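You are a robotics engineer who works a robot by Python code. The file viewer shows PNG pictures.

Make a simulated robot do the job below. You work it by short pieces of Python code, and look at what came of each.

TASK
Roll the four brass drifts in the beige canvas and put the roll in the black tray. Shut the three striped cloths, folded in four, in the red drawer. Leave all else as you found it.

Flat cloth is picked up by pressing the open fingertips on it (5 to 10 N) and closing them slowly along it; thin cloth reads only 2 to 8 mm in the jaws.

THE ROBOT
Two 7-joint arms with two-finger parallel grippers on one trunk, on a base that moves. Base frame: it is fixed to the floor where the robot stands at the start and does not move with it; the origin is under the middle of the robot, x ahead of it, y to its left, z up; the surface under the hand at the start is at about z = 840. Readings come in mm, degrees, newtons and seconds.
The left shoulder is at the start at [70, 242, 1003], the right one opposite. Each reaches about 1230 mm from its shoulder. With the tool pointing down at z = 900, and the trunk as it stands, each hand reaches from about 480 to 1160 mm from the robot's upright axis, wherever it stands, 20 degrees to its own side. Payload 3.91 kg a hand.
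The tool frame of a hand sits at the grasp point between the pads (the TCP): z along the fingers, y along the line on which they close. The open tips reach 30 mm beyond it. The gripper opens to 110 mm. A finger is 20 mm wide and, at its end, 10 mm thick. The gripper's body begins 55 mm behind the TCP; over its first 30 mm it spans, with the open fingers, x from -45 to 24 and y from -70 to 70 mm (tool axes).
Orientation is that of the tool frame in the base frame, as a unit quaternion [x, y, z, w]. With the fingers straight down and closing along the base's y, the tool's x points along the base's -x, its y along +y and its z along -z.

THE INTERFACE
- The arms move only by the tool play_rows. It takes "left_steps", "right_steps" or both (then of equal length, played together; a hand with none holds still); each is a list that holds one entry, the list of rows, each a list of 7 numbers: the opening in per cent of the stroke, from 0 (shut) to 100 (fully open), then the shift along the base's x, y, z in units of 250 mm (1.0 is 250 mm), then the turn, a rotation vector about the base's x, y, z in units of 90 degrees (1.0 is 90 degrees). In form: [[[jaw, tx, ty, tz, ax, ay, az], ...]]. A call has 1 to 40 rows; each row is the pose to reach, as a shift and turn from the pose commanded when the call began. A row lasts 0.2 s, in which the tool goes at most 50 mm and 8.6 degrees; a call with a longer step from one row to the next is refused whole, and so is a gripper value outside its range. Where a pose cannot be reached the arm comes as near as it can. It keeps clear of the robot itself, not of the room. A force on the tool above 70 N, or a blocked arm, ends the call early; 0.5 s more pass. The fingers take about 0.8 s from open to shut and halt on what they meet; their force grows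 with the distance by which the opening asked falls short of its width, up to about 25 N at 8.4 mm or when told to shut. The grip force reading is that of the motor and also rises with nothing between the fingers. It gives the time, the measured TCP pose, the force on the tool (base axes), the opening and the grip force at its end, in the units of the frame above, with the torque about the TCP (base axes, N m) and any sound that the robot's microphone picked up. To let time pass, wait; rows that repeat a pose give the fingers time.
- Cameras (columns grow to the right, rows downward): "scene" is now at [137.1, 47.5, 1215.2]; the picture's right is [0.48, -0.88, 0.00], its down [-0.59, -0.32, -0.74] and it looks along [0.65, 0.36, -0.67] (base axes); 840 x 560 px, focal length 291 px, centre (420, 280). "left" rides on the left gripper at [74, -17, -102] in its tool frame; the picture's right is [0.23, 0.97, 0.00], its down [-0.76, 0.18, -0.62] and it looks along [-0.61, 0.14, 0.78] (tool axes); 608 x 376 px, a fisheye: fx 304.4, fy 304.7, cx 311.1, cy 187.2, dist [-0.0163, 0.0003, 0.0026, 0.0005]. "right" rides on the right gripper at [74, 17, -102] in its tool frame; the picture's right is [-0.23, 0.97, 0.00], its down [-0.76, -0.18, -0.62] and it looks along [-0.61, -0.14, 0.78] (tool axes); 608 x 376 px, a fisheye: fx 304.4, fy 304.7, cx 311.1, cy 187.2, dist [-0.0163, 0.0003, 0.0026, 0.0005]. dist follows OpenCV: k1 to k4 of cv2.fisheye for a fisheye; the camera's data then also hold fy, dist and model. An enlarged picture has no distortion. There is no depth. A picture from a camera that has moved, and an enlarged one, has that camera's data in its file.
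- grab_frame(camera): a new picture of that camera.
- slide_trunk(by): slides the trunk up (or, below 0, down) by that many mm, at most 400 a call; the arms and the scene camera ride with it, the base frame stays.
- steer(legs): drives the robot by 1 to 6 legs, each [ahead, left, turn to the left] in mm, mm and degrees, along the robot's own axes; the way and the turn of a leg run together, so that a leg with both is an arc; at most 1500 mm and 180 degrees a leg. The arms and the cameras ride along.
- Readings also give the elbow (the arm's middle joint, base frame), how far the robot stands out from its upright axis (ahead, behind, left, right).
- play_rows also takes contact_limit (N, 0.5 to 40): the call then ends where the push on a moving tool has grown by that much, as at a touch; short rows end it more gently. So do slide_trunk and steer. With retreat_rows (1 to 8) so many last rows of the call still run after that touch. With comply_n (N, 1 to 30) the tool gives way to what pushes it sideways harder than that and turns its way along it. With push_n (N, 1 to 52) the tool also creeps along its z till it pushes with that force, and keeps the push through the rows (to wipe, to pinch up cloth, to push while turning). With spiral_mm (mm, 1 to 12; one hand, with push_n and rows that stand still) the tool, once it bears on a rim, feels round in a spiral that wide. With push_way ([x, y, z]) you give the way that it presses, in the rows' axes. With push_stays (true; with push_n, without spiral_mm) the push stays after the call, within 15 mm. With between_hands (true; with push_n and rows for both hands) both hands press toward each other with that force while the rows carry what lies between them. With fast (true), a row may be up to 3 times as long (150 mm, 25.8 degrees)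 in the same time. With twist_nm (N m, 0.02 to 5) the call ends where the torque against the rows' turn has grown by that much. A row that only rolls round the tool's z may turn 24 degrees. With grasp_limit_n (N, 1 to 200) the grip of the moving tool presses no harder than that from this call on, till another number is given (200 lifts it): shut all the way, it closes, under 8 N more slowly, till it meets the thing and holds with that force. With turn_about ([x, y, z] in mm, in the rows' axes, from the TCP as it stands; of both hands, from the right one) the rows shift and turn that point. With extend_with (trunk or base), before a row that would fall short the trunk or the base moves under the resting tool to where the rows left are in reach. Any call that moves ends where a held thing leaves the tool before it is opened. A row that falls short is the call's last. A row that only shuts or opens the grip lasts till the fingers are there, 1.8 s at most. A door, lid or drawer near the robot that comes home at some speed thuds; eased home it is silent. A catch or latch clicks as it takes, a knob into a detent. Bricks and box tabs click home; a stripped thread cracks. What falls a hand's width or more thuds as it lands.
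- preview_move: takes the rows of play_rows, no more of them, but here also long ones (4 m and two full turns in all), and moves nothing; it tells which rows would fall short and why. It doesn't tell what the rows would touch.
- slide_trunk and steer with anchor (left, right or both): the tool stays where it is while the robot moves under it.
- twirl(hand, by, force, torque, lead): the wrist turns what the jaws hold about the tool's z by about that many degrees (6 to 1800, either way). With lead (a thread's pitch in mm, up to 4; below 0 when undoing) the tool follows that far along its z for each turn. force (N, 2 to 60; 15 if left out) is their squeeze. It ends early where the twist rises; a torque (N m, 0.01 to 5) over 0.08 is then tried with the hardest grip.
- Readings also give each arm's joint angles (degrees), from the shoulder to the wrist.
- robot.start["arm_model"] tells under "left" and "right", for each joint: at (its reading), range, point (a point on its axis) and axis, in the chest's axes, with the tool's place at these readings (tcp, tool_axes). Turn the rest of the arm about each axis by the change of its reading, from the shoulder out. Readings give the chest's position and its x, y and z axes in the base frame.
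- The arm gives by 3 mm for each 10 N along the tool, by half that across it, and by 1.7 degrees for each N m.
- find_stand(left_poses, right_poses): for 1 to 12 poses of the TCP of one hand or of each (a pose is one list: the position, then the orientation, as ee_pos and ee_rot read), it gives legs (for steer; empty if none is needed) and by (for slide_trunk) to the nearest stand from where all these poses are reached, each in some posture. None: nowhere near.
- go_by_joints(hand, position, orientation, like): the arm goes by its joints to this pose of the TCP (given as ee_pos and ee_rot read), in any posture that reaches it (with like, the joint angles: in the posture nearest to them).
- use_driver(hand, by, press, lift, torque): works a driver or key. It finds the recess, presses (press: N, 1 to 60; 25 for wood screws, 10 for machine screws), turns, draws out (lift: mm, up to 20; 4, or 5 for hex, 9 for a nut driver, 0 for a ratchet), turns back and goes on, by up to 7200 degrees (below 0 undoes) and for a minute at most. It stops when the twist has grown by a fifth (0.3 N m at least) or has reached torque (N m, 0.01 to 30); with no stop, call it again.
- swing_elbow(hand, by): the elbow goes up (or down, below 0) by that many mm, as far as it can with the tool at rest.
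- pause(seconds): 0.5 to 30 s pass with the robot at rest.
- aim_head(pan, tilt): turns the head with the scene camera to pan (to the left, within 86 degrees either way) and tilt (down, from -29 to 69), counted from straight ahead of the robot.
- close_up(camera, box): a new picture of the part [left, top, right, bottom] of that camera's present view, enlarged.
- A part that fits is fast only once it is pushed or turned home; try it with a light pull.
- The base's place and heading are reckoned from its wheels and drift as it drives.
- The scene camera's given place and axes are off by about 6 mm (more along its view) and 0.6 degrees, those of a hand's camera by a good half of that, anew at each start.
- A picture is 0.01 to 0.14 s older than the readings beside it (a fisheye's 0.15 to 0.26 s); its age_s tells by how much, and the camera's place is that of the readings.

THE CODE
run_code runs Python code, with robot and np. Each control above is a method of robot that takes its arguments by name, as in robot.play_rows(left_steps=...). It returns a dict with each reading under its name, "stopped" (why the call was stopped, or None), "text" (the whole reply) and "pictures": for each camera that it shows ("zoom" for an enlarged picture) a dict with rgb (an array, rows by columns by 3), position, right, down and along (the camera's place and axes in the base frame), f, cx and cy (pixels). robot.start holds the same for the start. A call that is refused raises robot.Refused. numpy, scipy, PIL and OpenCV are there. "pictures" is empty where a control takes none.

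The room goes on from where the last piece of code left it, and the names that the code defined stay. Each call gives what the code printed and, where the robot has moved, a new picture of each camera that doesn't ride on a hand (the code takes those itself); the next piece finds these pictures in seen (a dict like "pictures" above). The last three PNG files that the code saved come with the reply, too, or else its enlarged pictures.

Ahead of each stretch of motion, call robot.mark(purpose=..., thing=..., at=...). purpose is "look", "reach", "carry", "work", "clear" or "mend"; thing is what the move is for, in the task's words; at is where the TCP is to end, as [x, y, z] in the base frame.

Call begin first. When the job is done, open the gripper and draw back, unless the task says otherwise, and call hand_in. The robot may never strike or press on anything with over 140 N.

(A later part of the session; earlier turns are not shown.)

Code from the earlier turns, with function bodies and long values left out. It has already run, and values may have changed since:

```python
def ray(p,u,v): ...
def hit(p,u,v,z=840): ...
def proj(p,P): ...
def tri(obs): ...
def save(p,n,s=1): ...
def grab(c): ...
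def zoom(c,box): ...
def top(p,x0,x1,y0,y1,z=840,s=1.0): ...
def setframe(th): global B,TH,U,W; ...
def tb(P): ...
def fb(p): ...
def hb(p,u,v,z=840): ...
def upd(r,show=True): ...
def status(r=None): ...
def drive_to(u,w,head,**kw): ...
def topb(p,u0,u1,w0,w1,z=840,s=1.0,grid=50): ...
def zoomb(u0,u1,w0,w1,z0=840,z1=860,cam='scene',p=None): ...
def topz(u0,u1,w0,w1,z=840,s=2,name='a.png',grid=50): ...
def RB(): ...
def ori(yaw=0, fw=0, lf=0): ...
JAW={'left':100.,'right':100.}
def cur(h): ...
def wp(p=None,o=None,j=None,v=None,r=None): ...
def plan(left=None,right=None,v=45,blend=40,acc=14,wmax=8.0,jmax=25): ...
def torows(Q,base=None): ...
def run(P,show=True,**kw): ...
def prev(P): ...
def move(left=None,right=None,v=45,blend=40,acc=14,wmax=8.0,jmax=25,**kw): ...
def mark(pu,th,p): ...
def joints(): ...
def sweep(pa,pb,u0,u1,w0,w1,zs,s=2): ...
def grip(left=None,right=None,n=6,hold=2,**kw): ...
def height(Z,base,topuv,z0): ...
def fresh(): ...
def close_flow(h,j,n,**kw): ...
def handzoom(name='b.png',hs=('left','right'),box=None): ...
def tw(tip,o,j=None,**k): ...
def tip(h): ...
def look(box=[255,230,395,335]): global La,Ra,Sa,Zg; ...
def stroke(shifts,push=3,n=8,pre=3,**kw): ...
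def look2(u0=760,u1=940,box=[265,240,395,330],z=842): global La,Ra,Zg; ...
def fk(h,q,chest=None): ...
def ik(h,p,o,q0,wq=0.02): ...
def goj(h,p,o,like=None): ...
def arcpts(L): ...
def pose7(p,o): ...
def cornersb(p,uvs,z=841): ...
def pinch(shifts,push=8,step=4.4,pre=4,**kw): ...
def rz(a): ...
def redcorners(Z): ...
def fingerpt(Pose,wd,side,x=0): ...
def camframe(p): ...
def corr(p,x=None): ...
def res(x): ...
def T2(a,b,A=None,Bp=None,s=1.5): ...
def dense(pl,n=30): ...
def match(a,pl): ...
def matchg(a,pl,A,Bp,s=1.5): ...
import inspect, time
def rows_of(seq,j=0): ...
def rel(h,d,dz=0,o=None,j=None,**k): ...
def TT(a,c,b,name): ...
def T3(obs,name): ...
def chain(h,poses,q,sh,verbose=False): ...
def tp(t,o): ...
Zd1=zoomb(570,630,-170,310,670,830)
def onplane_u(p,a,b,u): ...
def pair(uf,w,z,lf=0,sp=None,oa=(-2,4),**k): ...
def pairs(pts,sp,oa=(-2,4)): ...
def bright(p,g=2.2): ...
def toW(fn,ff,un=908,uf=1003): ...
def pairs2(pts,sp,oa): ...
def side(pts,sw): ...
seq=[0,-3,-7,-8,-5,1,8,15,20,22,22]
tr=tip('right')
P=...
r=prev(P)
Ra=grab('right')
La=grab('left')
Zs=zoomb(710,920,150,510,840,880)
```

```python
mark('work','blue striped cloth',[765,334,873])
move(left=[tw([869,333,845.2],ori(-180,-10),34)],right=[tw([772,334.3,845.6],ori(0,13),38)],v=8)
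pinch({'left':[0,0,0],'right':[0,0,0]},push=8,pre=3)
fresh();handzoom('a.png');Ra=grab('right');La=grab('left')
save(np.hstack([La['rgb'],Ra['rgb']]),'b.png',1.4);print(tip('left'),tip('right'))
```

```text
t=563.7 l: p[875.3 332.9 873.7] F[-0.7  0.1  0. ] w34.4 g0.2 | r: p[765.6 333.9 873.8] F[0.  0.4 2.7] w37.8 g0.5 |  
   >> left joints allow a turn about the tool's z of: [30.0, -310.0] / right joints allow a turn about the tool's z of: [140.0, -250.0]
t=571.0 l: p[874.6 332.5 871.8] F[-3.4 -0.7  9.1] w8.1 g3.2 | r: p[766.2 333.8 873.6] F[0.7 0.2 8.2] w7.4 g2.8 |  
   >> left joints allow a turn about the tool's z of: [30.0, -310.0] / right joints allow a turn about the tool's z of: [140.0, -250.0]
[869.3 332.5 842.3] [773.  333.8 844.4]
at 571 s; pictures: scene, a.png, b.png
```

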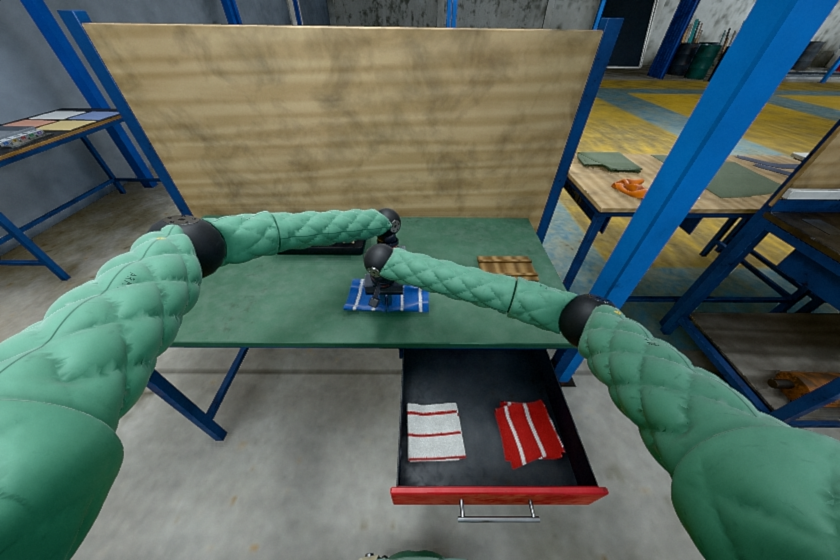

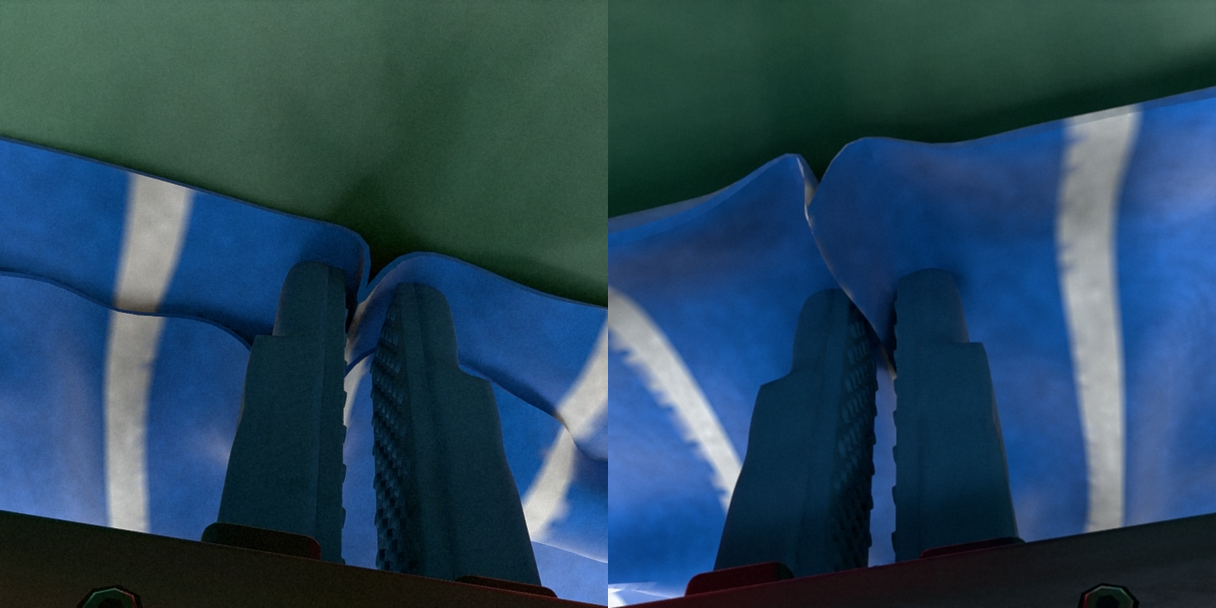

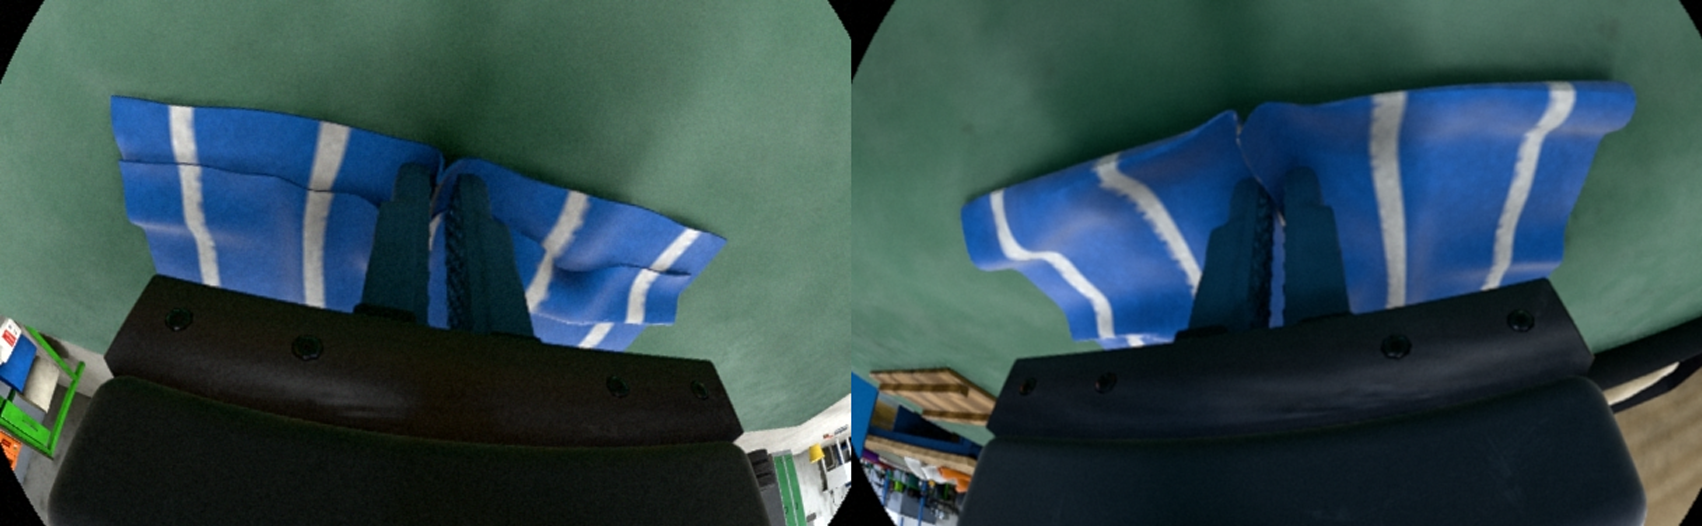

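```python
move(left=[wp(cur('left')[0]+[0,0,4.5],None,0,v=1.5,r=0),wp(cur('left')[0]+[0,0,22],None,0,v=6)],right=[wp(cur('right')[0]+[0,0,4.5],None,0),wp(cur('right')[0]+[0,0,22],None,0)])
fresh();handzoom('a.png');Ra=grab('right');La=grab('left')
save(np.hstack([La['rgb'],Ra['rgb']]),'b.png',1.4);print(tip('left'),tip('right'))
```

```text
t=572.9 l: p[874.  333.4 889.6] F[-1.1 -0.3 -0.4] w2.7 g18.4 | r: p[766.7 333.9 892. ] F[0.3 0.1 0.2] w4.5 g25.1 |  
   >> left joints allow a turn about the tool's z of: [30.0, -310.0] / right joints allow a turn about the tool's z of: [140.0, -250.0]
[868.7 333.3 860.1] [773.6 333.9 862.8]
at 573 s; pictures: scene, a.png, b.png
```

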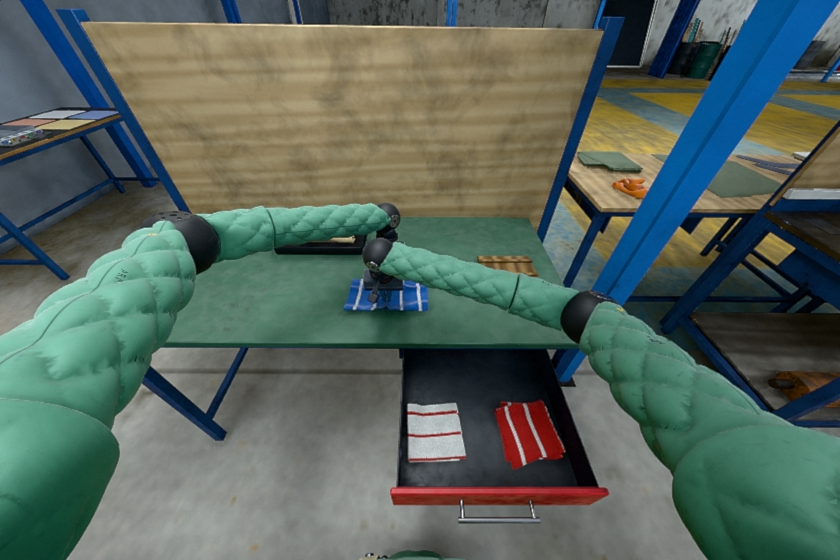

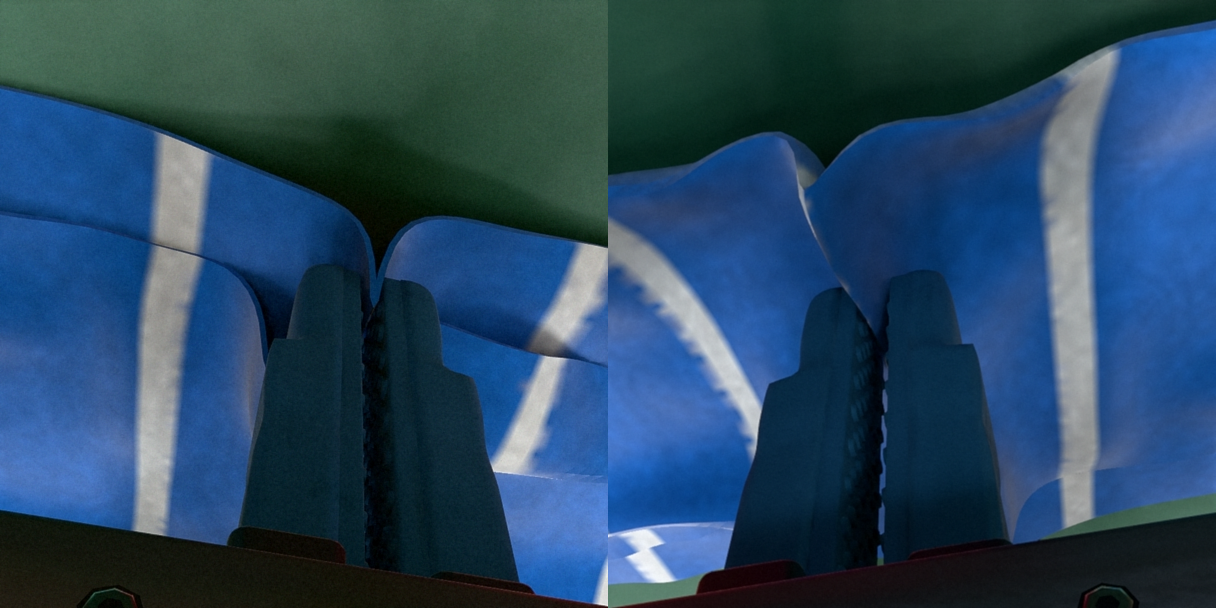

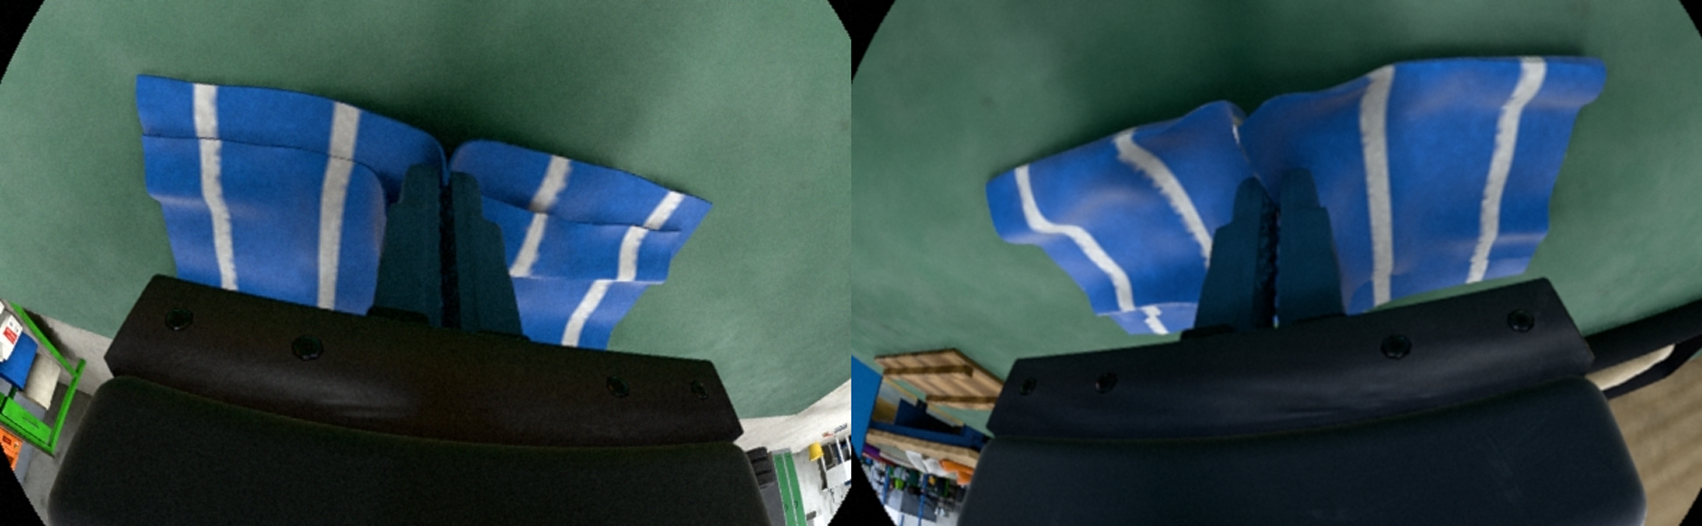

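```python
tl=tip('left');tr=tip('right');sp=tl[0]-tr[0];print(sp)
mark('work','blue striped cloth',[725,320,1035])
P=plan(left=[tw([tl[0],333,965],ori(-180,-6)),tw([tl[0]-45,320,1004],ori(-180,-3))],right=[tw([tr[0],333.5,966],ori(0,9)),tw([tr[0]-45,320,1004],ori(0,6))],v=20,blend=25);r=prev(P)
if 'every row' in r['text']:
    run(P)
    time.sleep(0.8);Ra=grab('right');La=grab('left');Zs=zoomb(680,860,220,420,840,1030)
    save(np.hstack([La['rgb'],Ra['rgb']]),'a.png',1.4);save(Zs,'b.png')
    save(np.hstack([zoom('left',[210,10,420,200])['rgb'],zoom('right',[200,0,420,200])['rgb']]),'c.png',1.2)
```

```text
95.1851671701445
10 rows: every row is in reach
t=575.3 l: p[ 825.3  320.1 1034.1] F[-1.4 -0.4 -0.2] w2.7 g17.9 | r: p[ 725.9  320.7 1033.6] F[0.5 0.  0.4] w4.5 g25.5 |  
   >> left joints allow a turn about the tool's z of: [40.0, -290.0] / right joints allow a turn about the tool's z of: [110.0, -180.0]
at 577 s; pictures: scene, a.png, b.png, c.png
```

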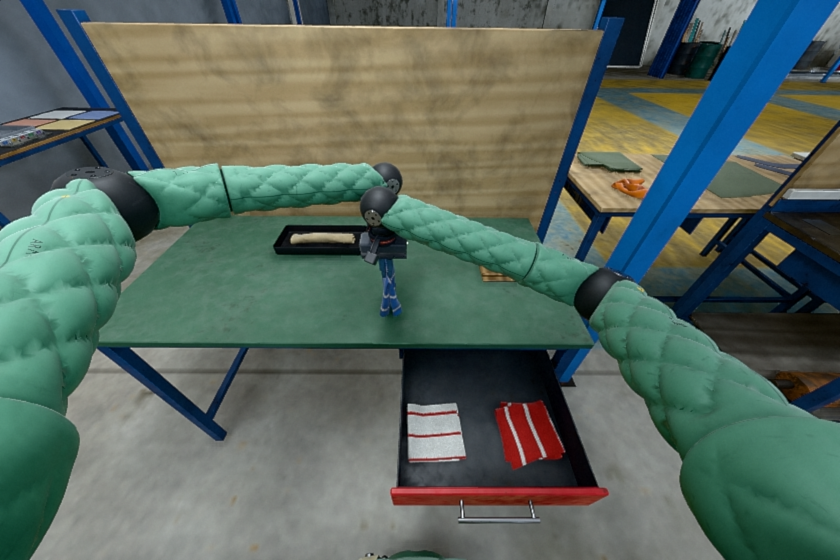

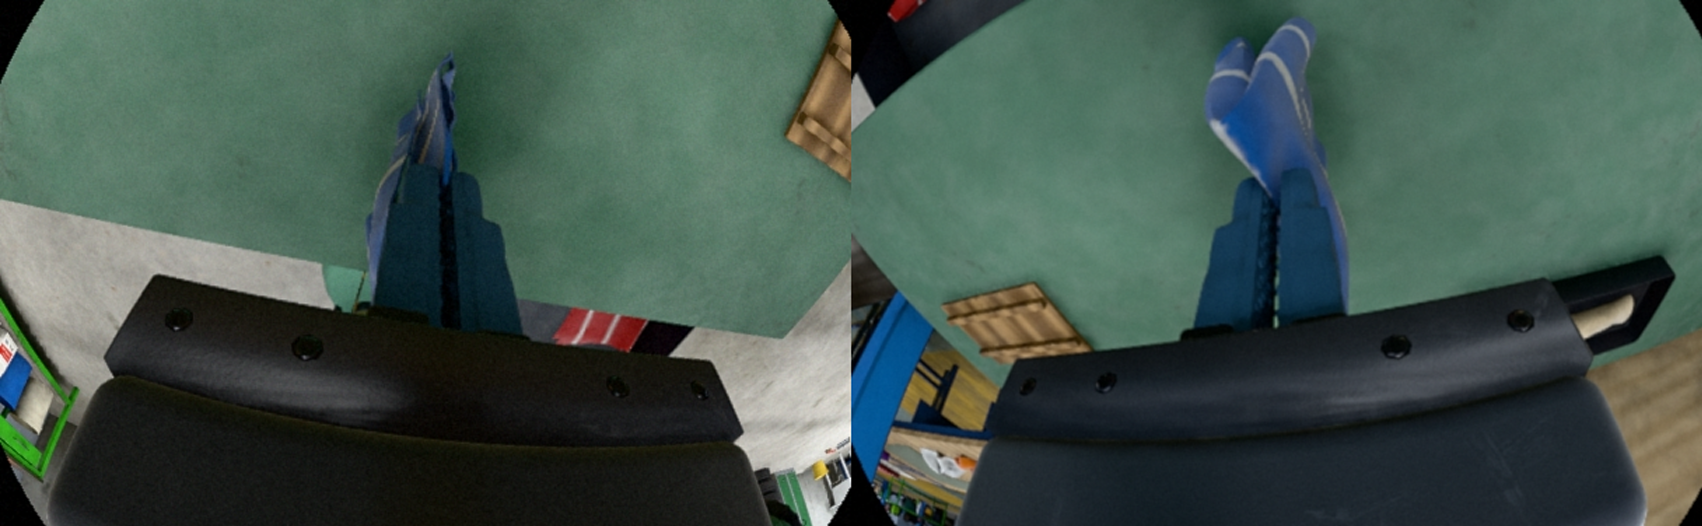

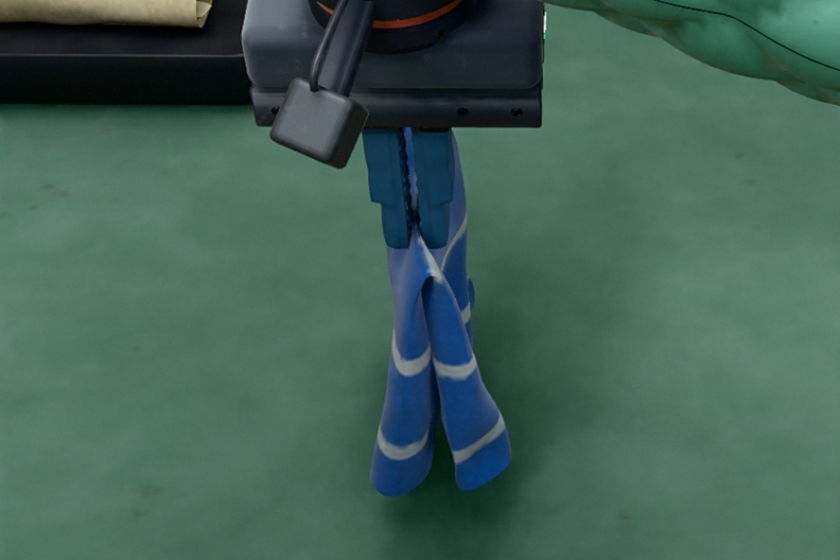

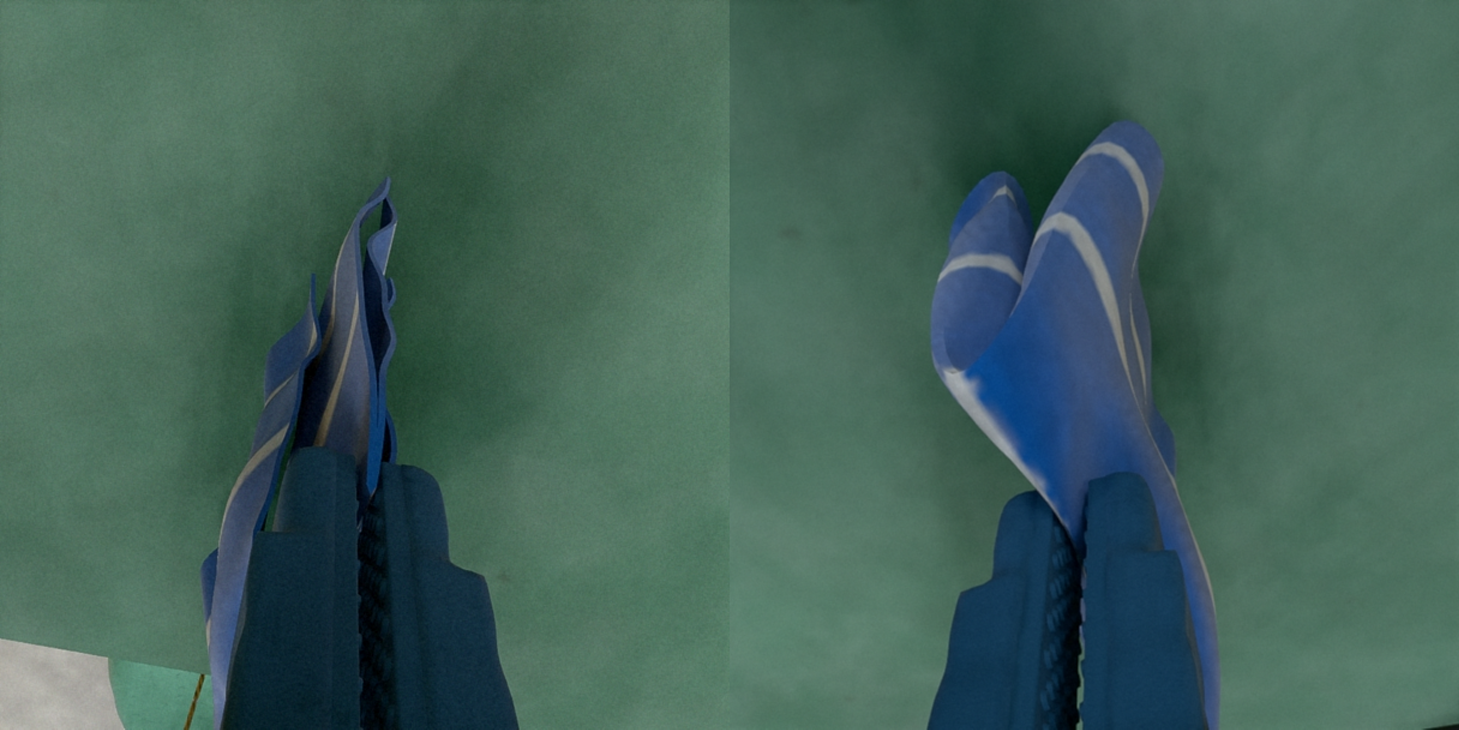

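```python
pts=[(570,225,1002,0,0,0,dict(v=30,r=45)),(497,178,925,0,0,0,dict(v=30,r=40)),(497,173,824,0,0,0,dict(v=24,r=12)),(497,158,803,0,0,0,dict(v=13,r=8)),(497,138,788,3,0,0,dict(v=14,r=10)),
     (497,95,772,10,0,0,dict(v=15)),(497,42,735,19,0,0,dict(v=15)),(497,-3,688,25,0,0,dict(v=12))]
Lw,Rw=pairs2(pts,sp-0.7,(-3,6))
P=plan(Lw,Rw,v=15,blend=22);r=prev(P)
if 'every row' in r['text']:
    mark('carry','blue striped cloth',[399,-16,715])
    run(P)
    time.sleep(0.8);Ra=grab('right');La=grab('left');Zs=zoomb(330,580,-180,290,660,760)
    save(np.hstack([La['rgb'],Ra['rgb']]),'a.png',1.4);save(Zs,'b.png');joints()
```

```text
36 rows: every row is in reach
t=585.1 l: p[498.7 -16.2 714.7] F[-1.3 -0.1  0.8] w2.7 g18.1 | r: p[399.3 -16.3 715.3] F[0.4 0.1 0.2] w4.3 g24.8 |  
   >> left joints allow a turn about the tool's z of: [80.0, -270.0] / right joints allow a turn about the tool's z of: [120.0, -170.0]
left [68.1, -9.6, -116.2, 78.9, 76.9, -89.9, -83.0] elbow [ 528.5  356.4 1112. ]
right [44.0, 67.3, -97.8, 124.6, 45.6, -37.2, 68.8] elbow [ 206.7 -489.5 1146. ]
at 585 s; pictures: scene, a.png, b.png
```

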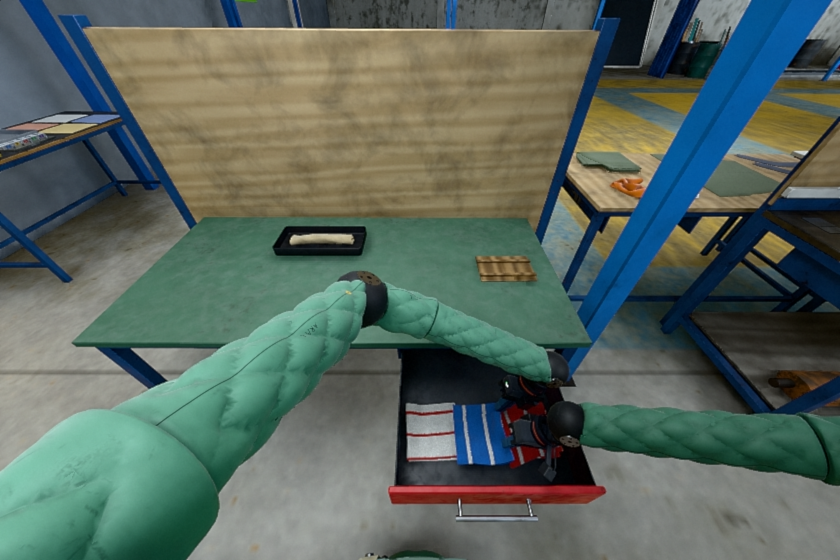

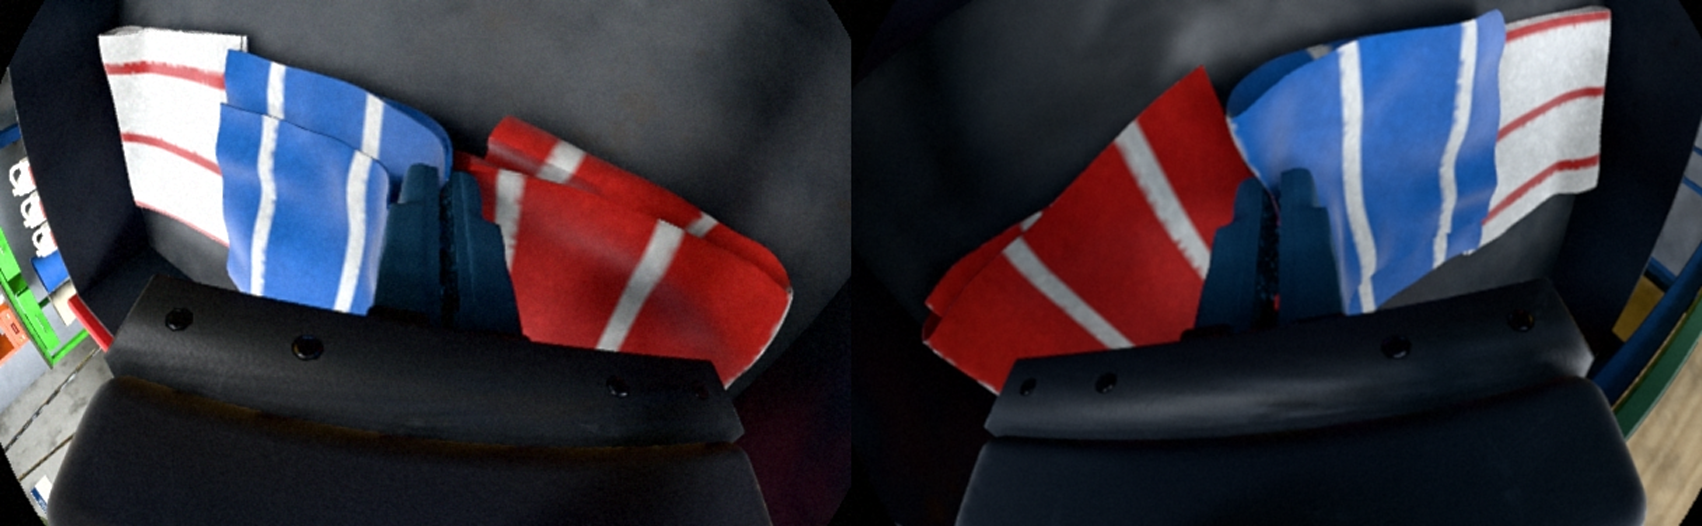

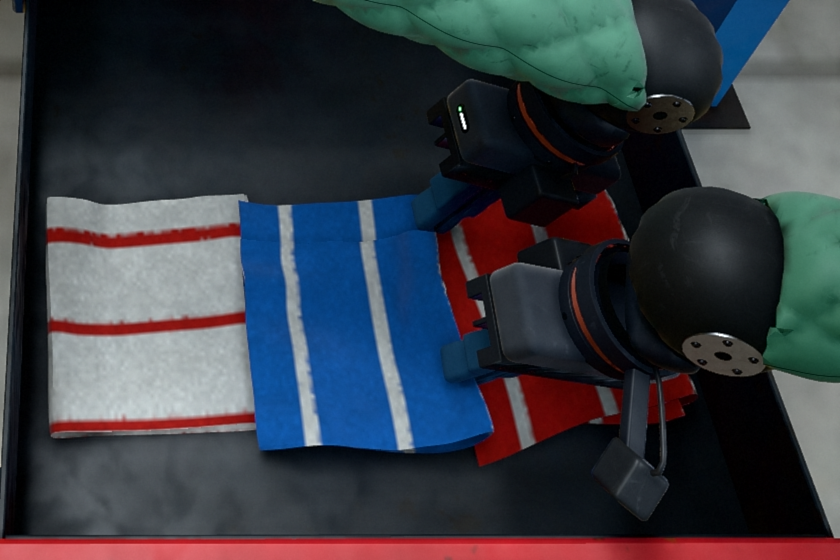

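```python
mark('clear','blue striped cloth',[399,-40,770])
move(left=[wp(cur('left')[0]+[0,-2,3],None,18,r=0)],right=[wp(cur('right')[0]+[0,-2,3],None,20,r=0)],v=6,jmax=10)
Lw=[rel('left',55,j=20,v=20,r=15),tw([497,0,850],ori(-170,-2,8),30,v=35),tw([560,300,960],ori(-125,0),45),tw([600,520,1000],ori(-90,0),55)]
Rw=[rel('right',55,j=20),tw([385,-20,830],ori(0,0,8),16),tw([310,30,825],ori(0,-10),12),tw([268,57,800],ori(0,-10),12)]
P=plan(Lw,Rw,v=45,blend=45);r=prev(P)
if 'every row' in r['text']:
    mark('reach','red drawer',[273,57,830])
    run(P)
    time.sleep(0.8);Ra=grab('right');La=grab('left')
    Zs=zoomb(330,580,-180,290,660,720);save(Zs,'a.png')
    save(np.hstack([La['rgb'],Ra['rgb']]),'b.png',1.4);joints()
```

```text
t=586.8 l: p[499.  -17.8 718.1] F[-0.8 -0.4  0.8] w19.2 g0.1 | r: p[398.9 -18.1 718.2] F[-0.2 -0.   0.5] w18.3 g0.0 |  
   >> left joints allow a turn about the tool's z of: [80.0, -270.0] / right joints allow a turn about the tool's z of: [120.0, -170.0]
21 rows: every row is in reach
t=592.2 l: p[ 599.   519.9 1030.3] F[-0.5 -0.2 -0.2] w54.2 g0.1 | r: p[273.5  56.9 829.1] F[-0.2  0.2  0.4] w12.5 g0.0 |  
   >> left joints allow a turn about the tool's z of: [140.0, -200.0] / right joints allow a turn about the tool's z of: [90.0, -280.0]
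left [84.6, 62.3, -95.5, 124.0, 81.7, -82.8, -27.9] elbow [ 330.1  940.9 1293. ]
right [50.1, 56.5, -100.9, 143.0, 51.0, -83.0, 90.0] elbow [ 290.3 -436.  1107. ]
at 592 s; pictures: scene, a.png, b.png
```

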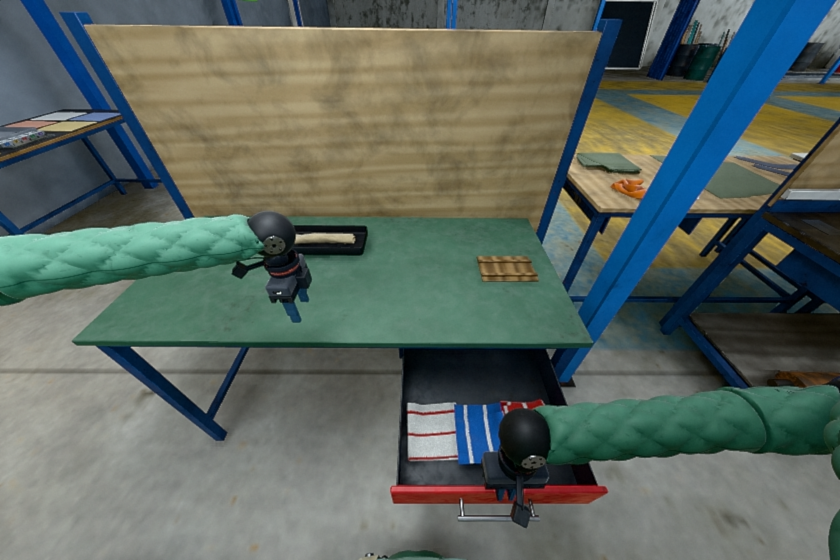

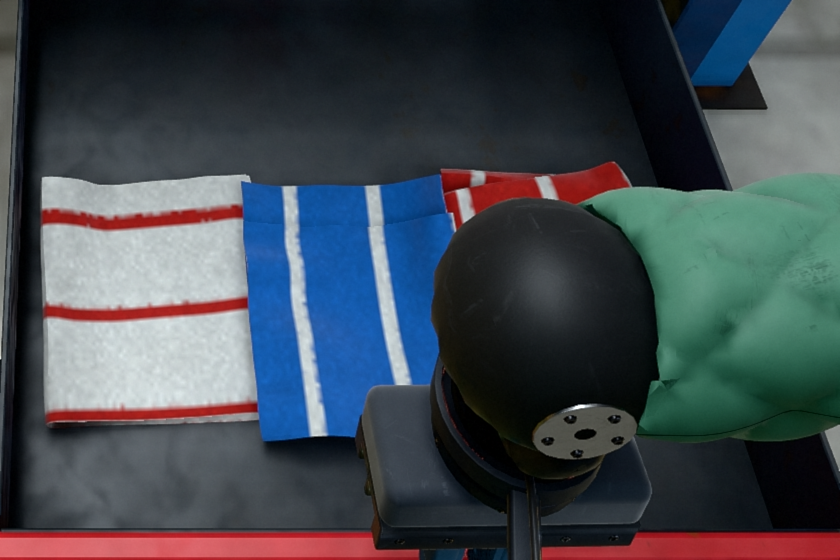

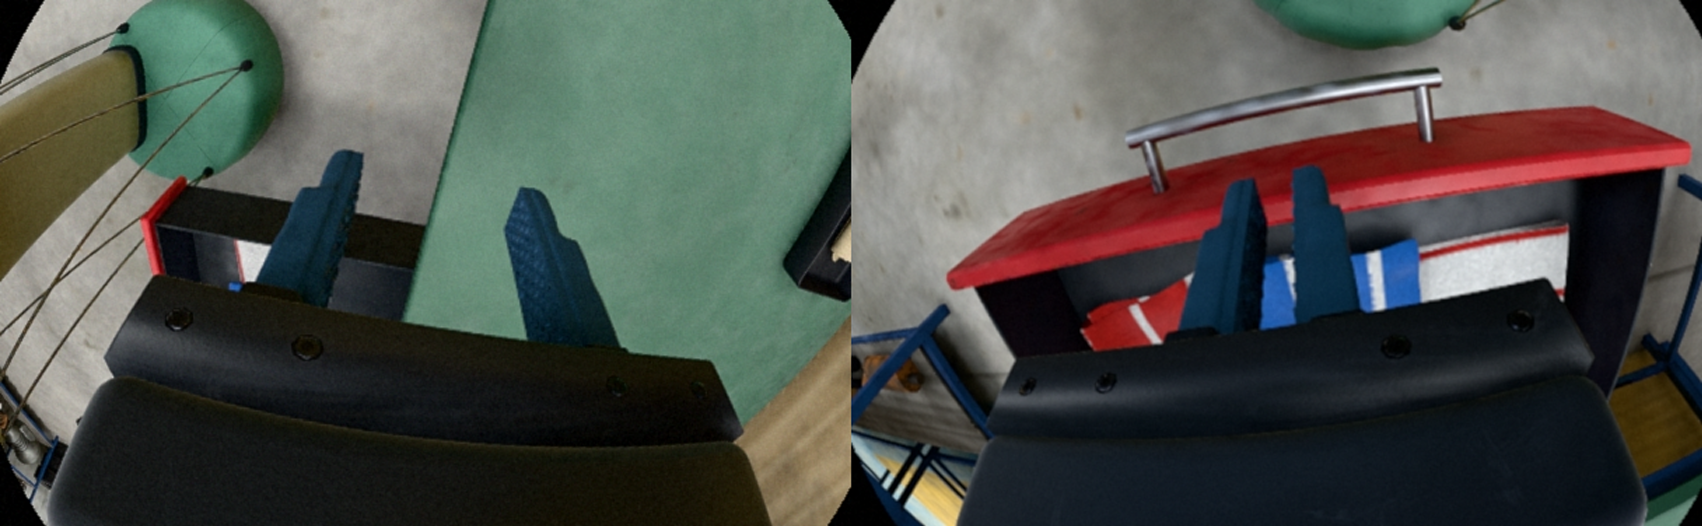

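```python
def cw(uc,t,z=748,w=57,**k):   # waypoint by the fingertip's leading corner
    o=ori(0,t);return tw(np.array([uc,w,z])-o.apply([-10,0,0]),o,12,**k)
P=plan(right=[cw(273,-3,765,v=14,r=8),cw(277,3,746,v=10,r=4),cw(292,7,746,v=6),cw(345,22,746,v=14)],blend=10,acc=5);r=prev(P)
if 'every row' in r['text']:
    mark('work','red drawer',[325,57,770])
    run(P)
    time.sleep(0.6);Ra=grab('right')
    Zs=zoomb(400,640,-180,290,660,720);save(Zs,'a.png');save(Ra,'b.png',1.4)
    save(topb(corr(Zs),400,640,-190,290,678,2,50),'c.png')
```

```text
15 rows: every row is in reach
t=595.5 l: p[ 599.   519.6 1029.9] F[-0.7 -0.4 -0.5] w54.2 g0.1 | r: p[321.3  57.5 770.3] F[-6.5 -0.5  0.6] w12.3 g0.0 |  
   >> right joints allow a turn about the tool's z of: [170.0, -300.0]
at 595 s; pictures: scene, a.png, b.png, c.png
```

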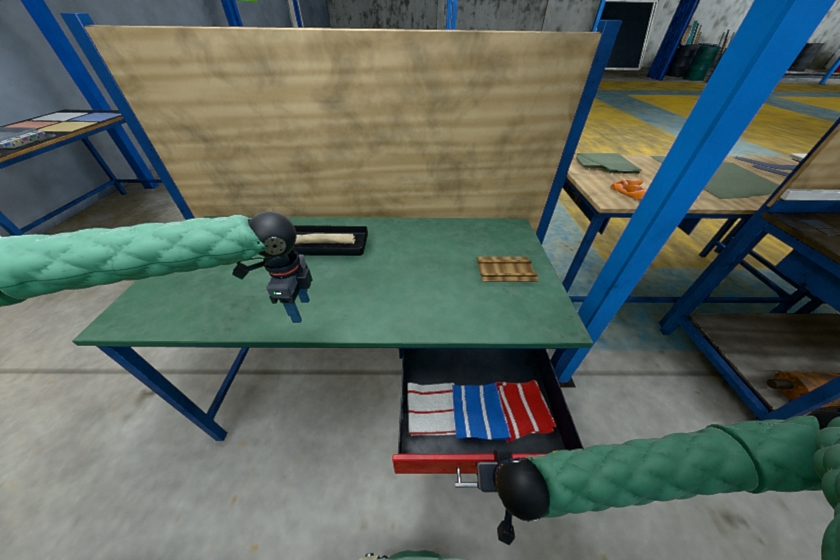

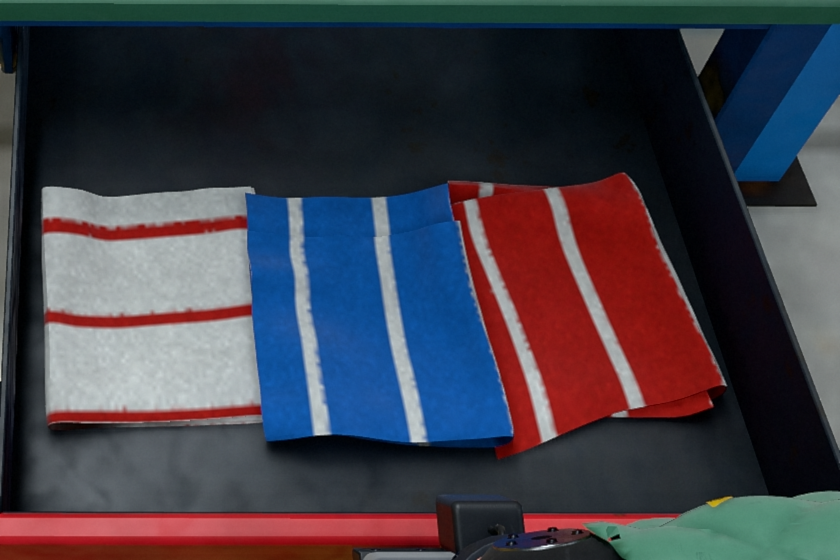

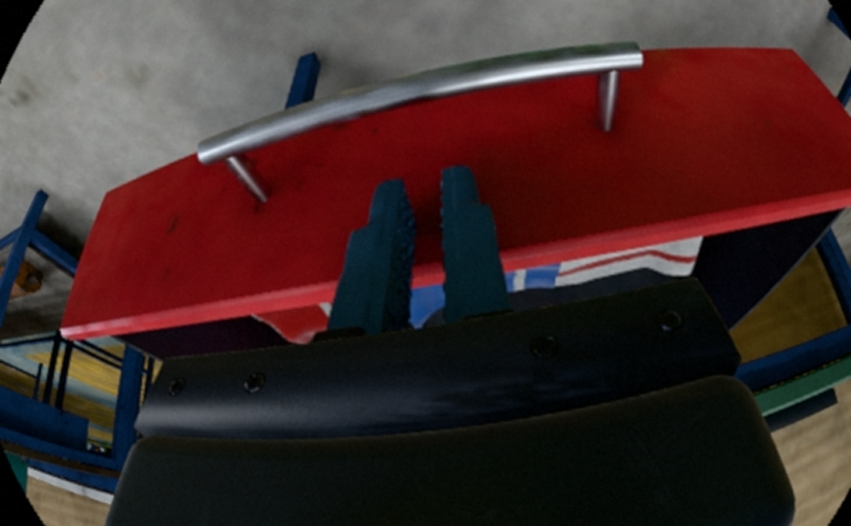

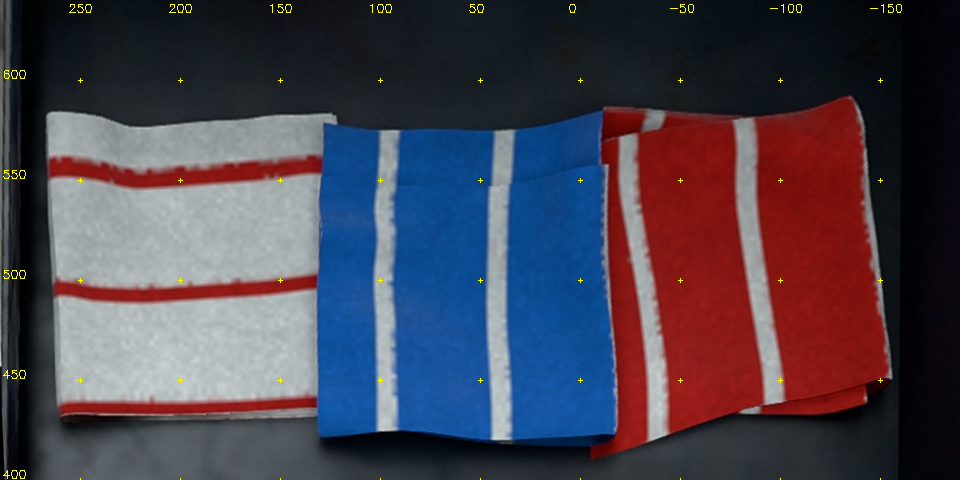

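```python
mark('work','red drawer',[606,57,762])
P=plan(right=[cw(450,36,746),cw(560,46,746),cw(605,46,746)],v=22,blend=30,acc=3);r=prev(P)
if 'every row' in r['text']:
    r=run(P)
    if not r['stopped']:
        r=run(plan(right=[cw(644,46,746)],v=5,acc=3),contact_limit=12)
    time.sleep(0.5);Ra=grab('right');save(Ra,'b.png',1.4)
    Zd3=zoomb(570,630,-170,310,670,830);save(np.vstack([Zd1['rgb'],Zd3['rgb']]),'a.png')
    p,o=cur('right');print(p+o.apply([-10,0,30]))
```

```text
19 rows: every row is in reach
t=599.5 l: p[ 599.1  519.7 1029.8] F[-0.4 -0.2 -0.3] w54.2 g0.0 | r: p[576.5  57.  758.9] F[-6.6  0.1 -0.5] w12.3 g0.0 |  
   >> right joints allow a turn about the tool's z of: [170.0, -300.0]
t=601.8 l: p[ 599.7  519.8 1029.3] F[ 0.  -0.5 -0.2] w54.2 g0.1 | r: p[602.7  57.2 758.6] F[-3.4  0.2 -0.4] w12.3 g0.1 |  STOP:stopped in row 9 (right hand): the force on the tool changed by as much as was asked; the commanded pose now lies on the row's line, as far along as the tool got
   >> right joints allow a turn about the tool's z of: [170.0, -300.0] / heard: click / stopped in row 9 (right hand): the force on the tool changed by as much as was asked; the commanded pose now lies on the row's line, as far along as the tool got
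[631.3  57.3 745. ]
at 602 s; pictures: scene, b.png, a.png
```

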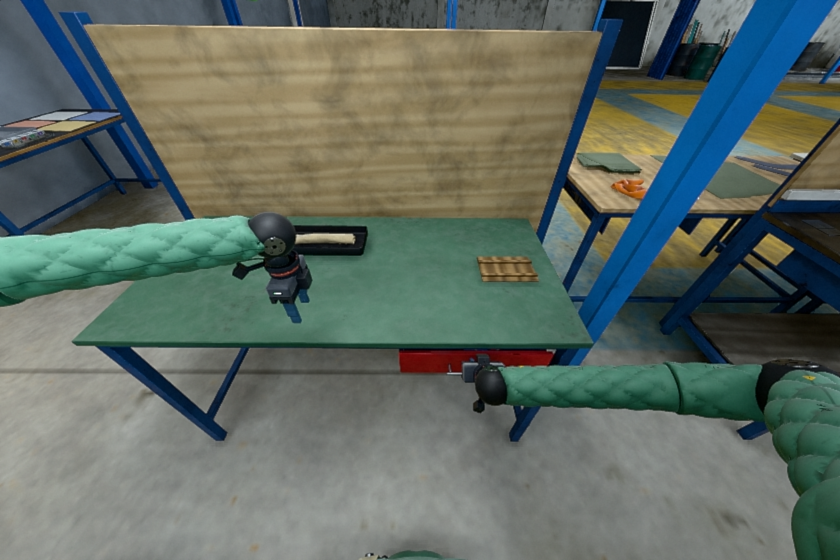

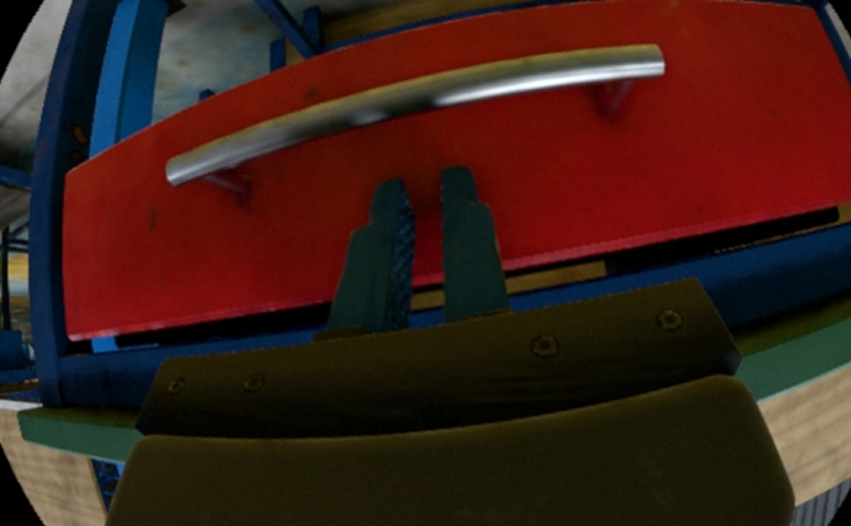

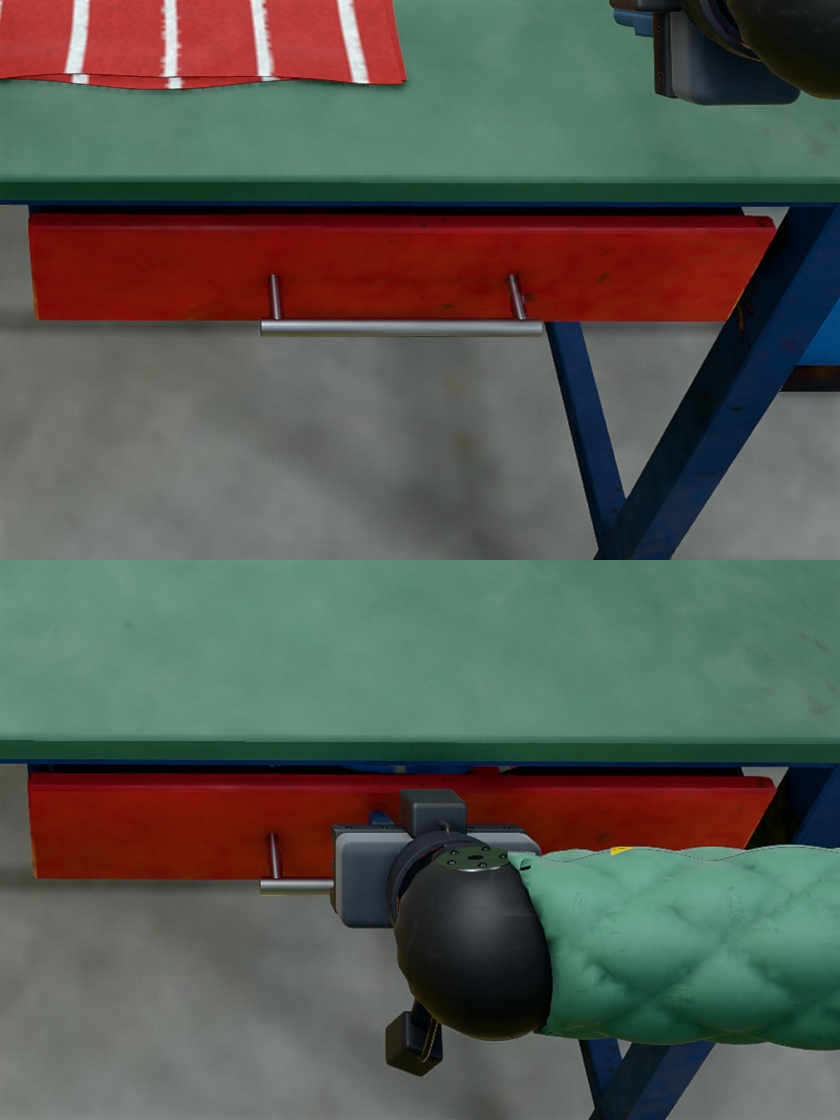

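```python
mark('clear','red drawer',[520,-120,1000])
P=plan(right=[rel('right',70,j=30,v=25,r=30),wp([520,-120,1000],ori(20,10),55)],v=40,blend=40);r=prev(P)
if 'every row' in r['text']:
    run(P)
    time.sleep(1.0)
    Zd3=zoomb(570,630,-170,310,670,830);save(np.vstack([Zd1['rgb'],Zd3['rgb']]),'a.png')
    Zt=zoomb(1020,1200,440,800,840,880);save(Zt,'b.png')
    La=grab('left');save(La,'c.png',1.4)
```

```text
12 rows: every row is in reach
t=605.0 l: p[ 599.1  518.4 1030.1] F[ 0.1 -0.7 -0.3] w54.2 g0.1 | r: p[ 521.1 -120.  1001.4] F[-0.4 -0.1  0.2] w55.2 g0.0 |  
   >> right joints allow a turn about the tool's z of: [130.0, -210.0]
at 605 s; pictures: scene, a.png, b.png, c.png
```

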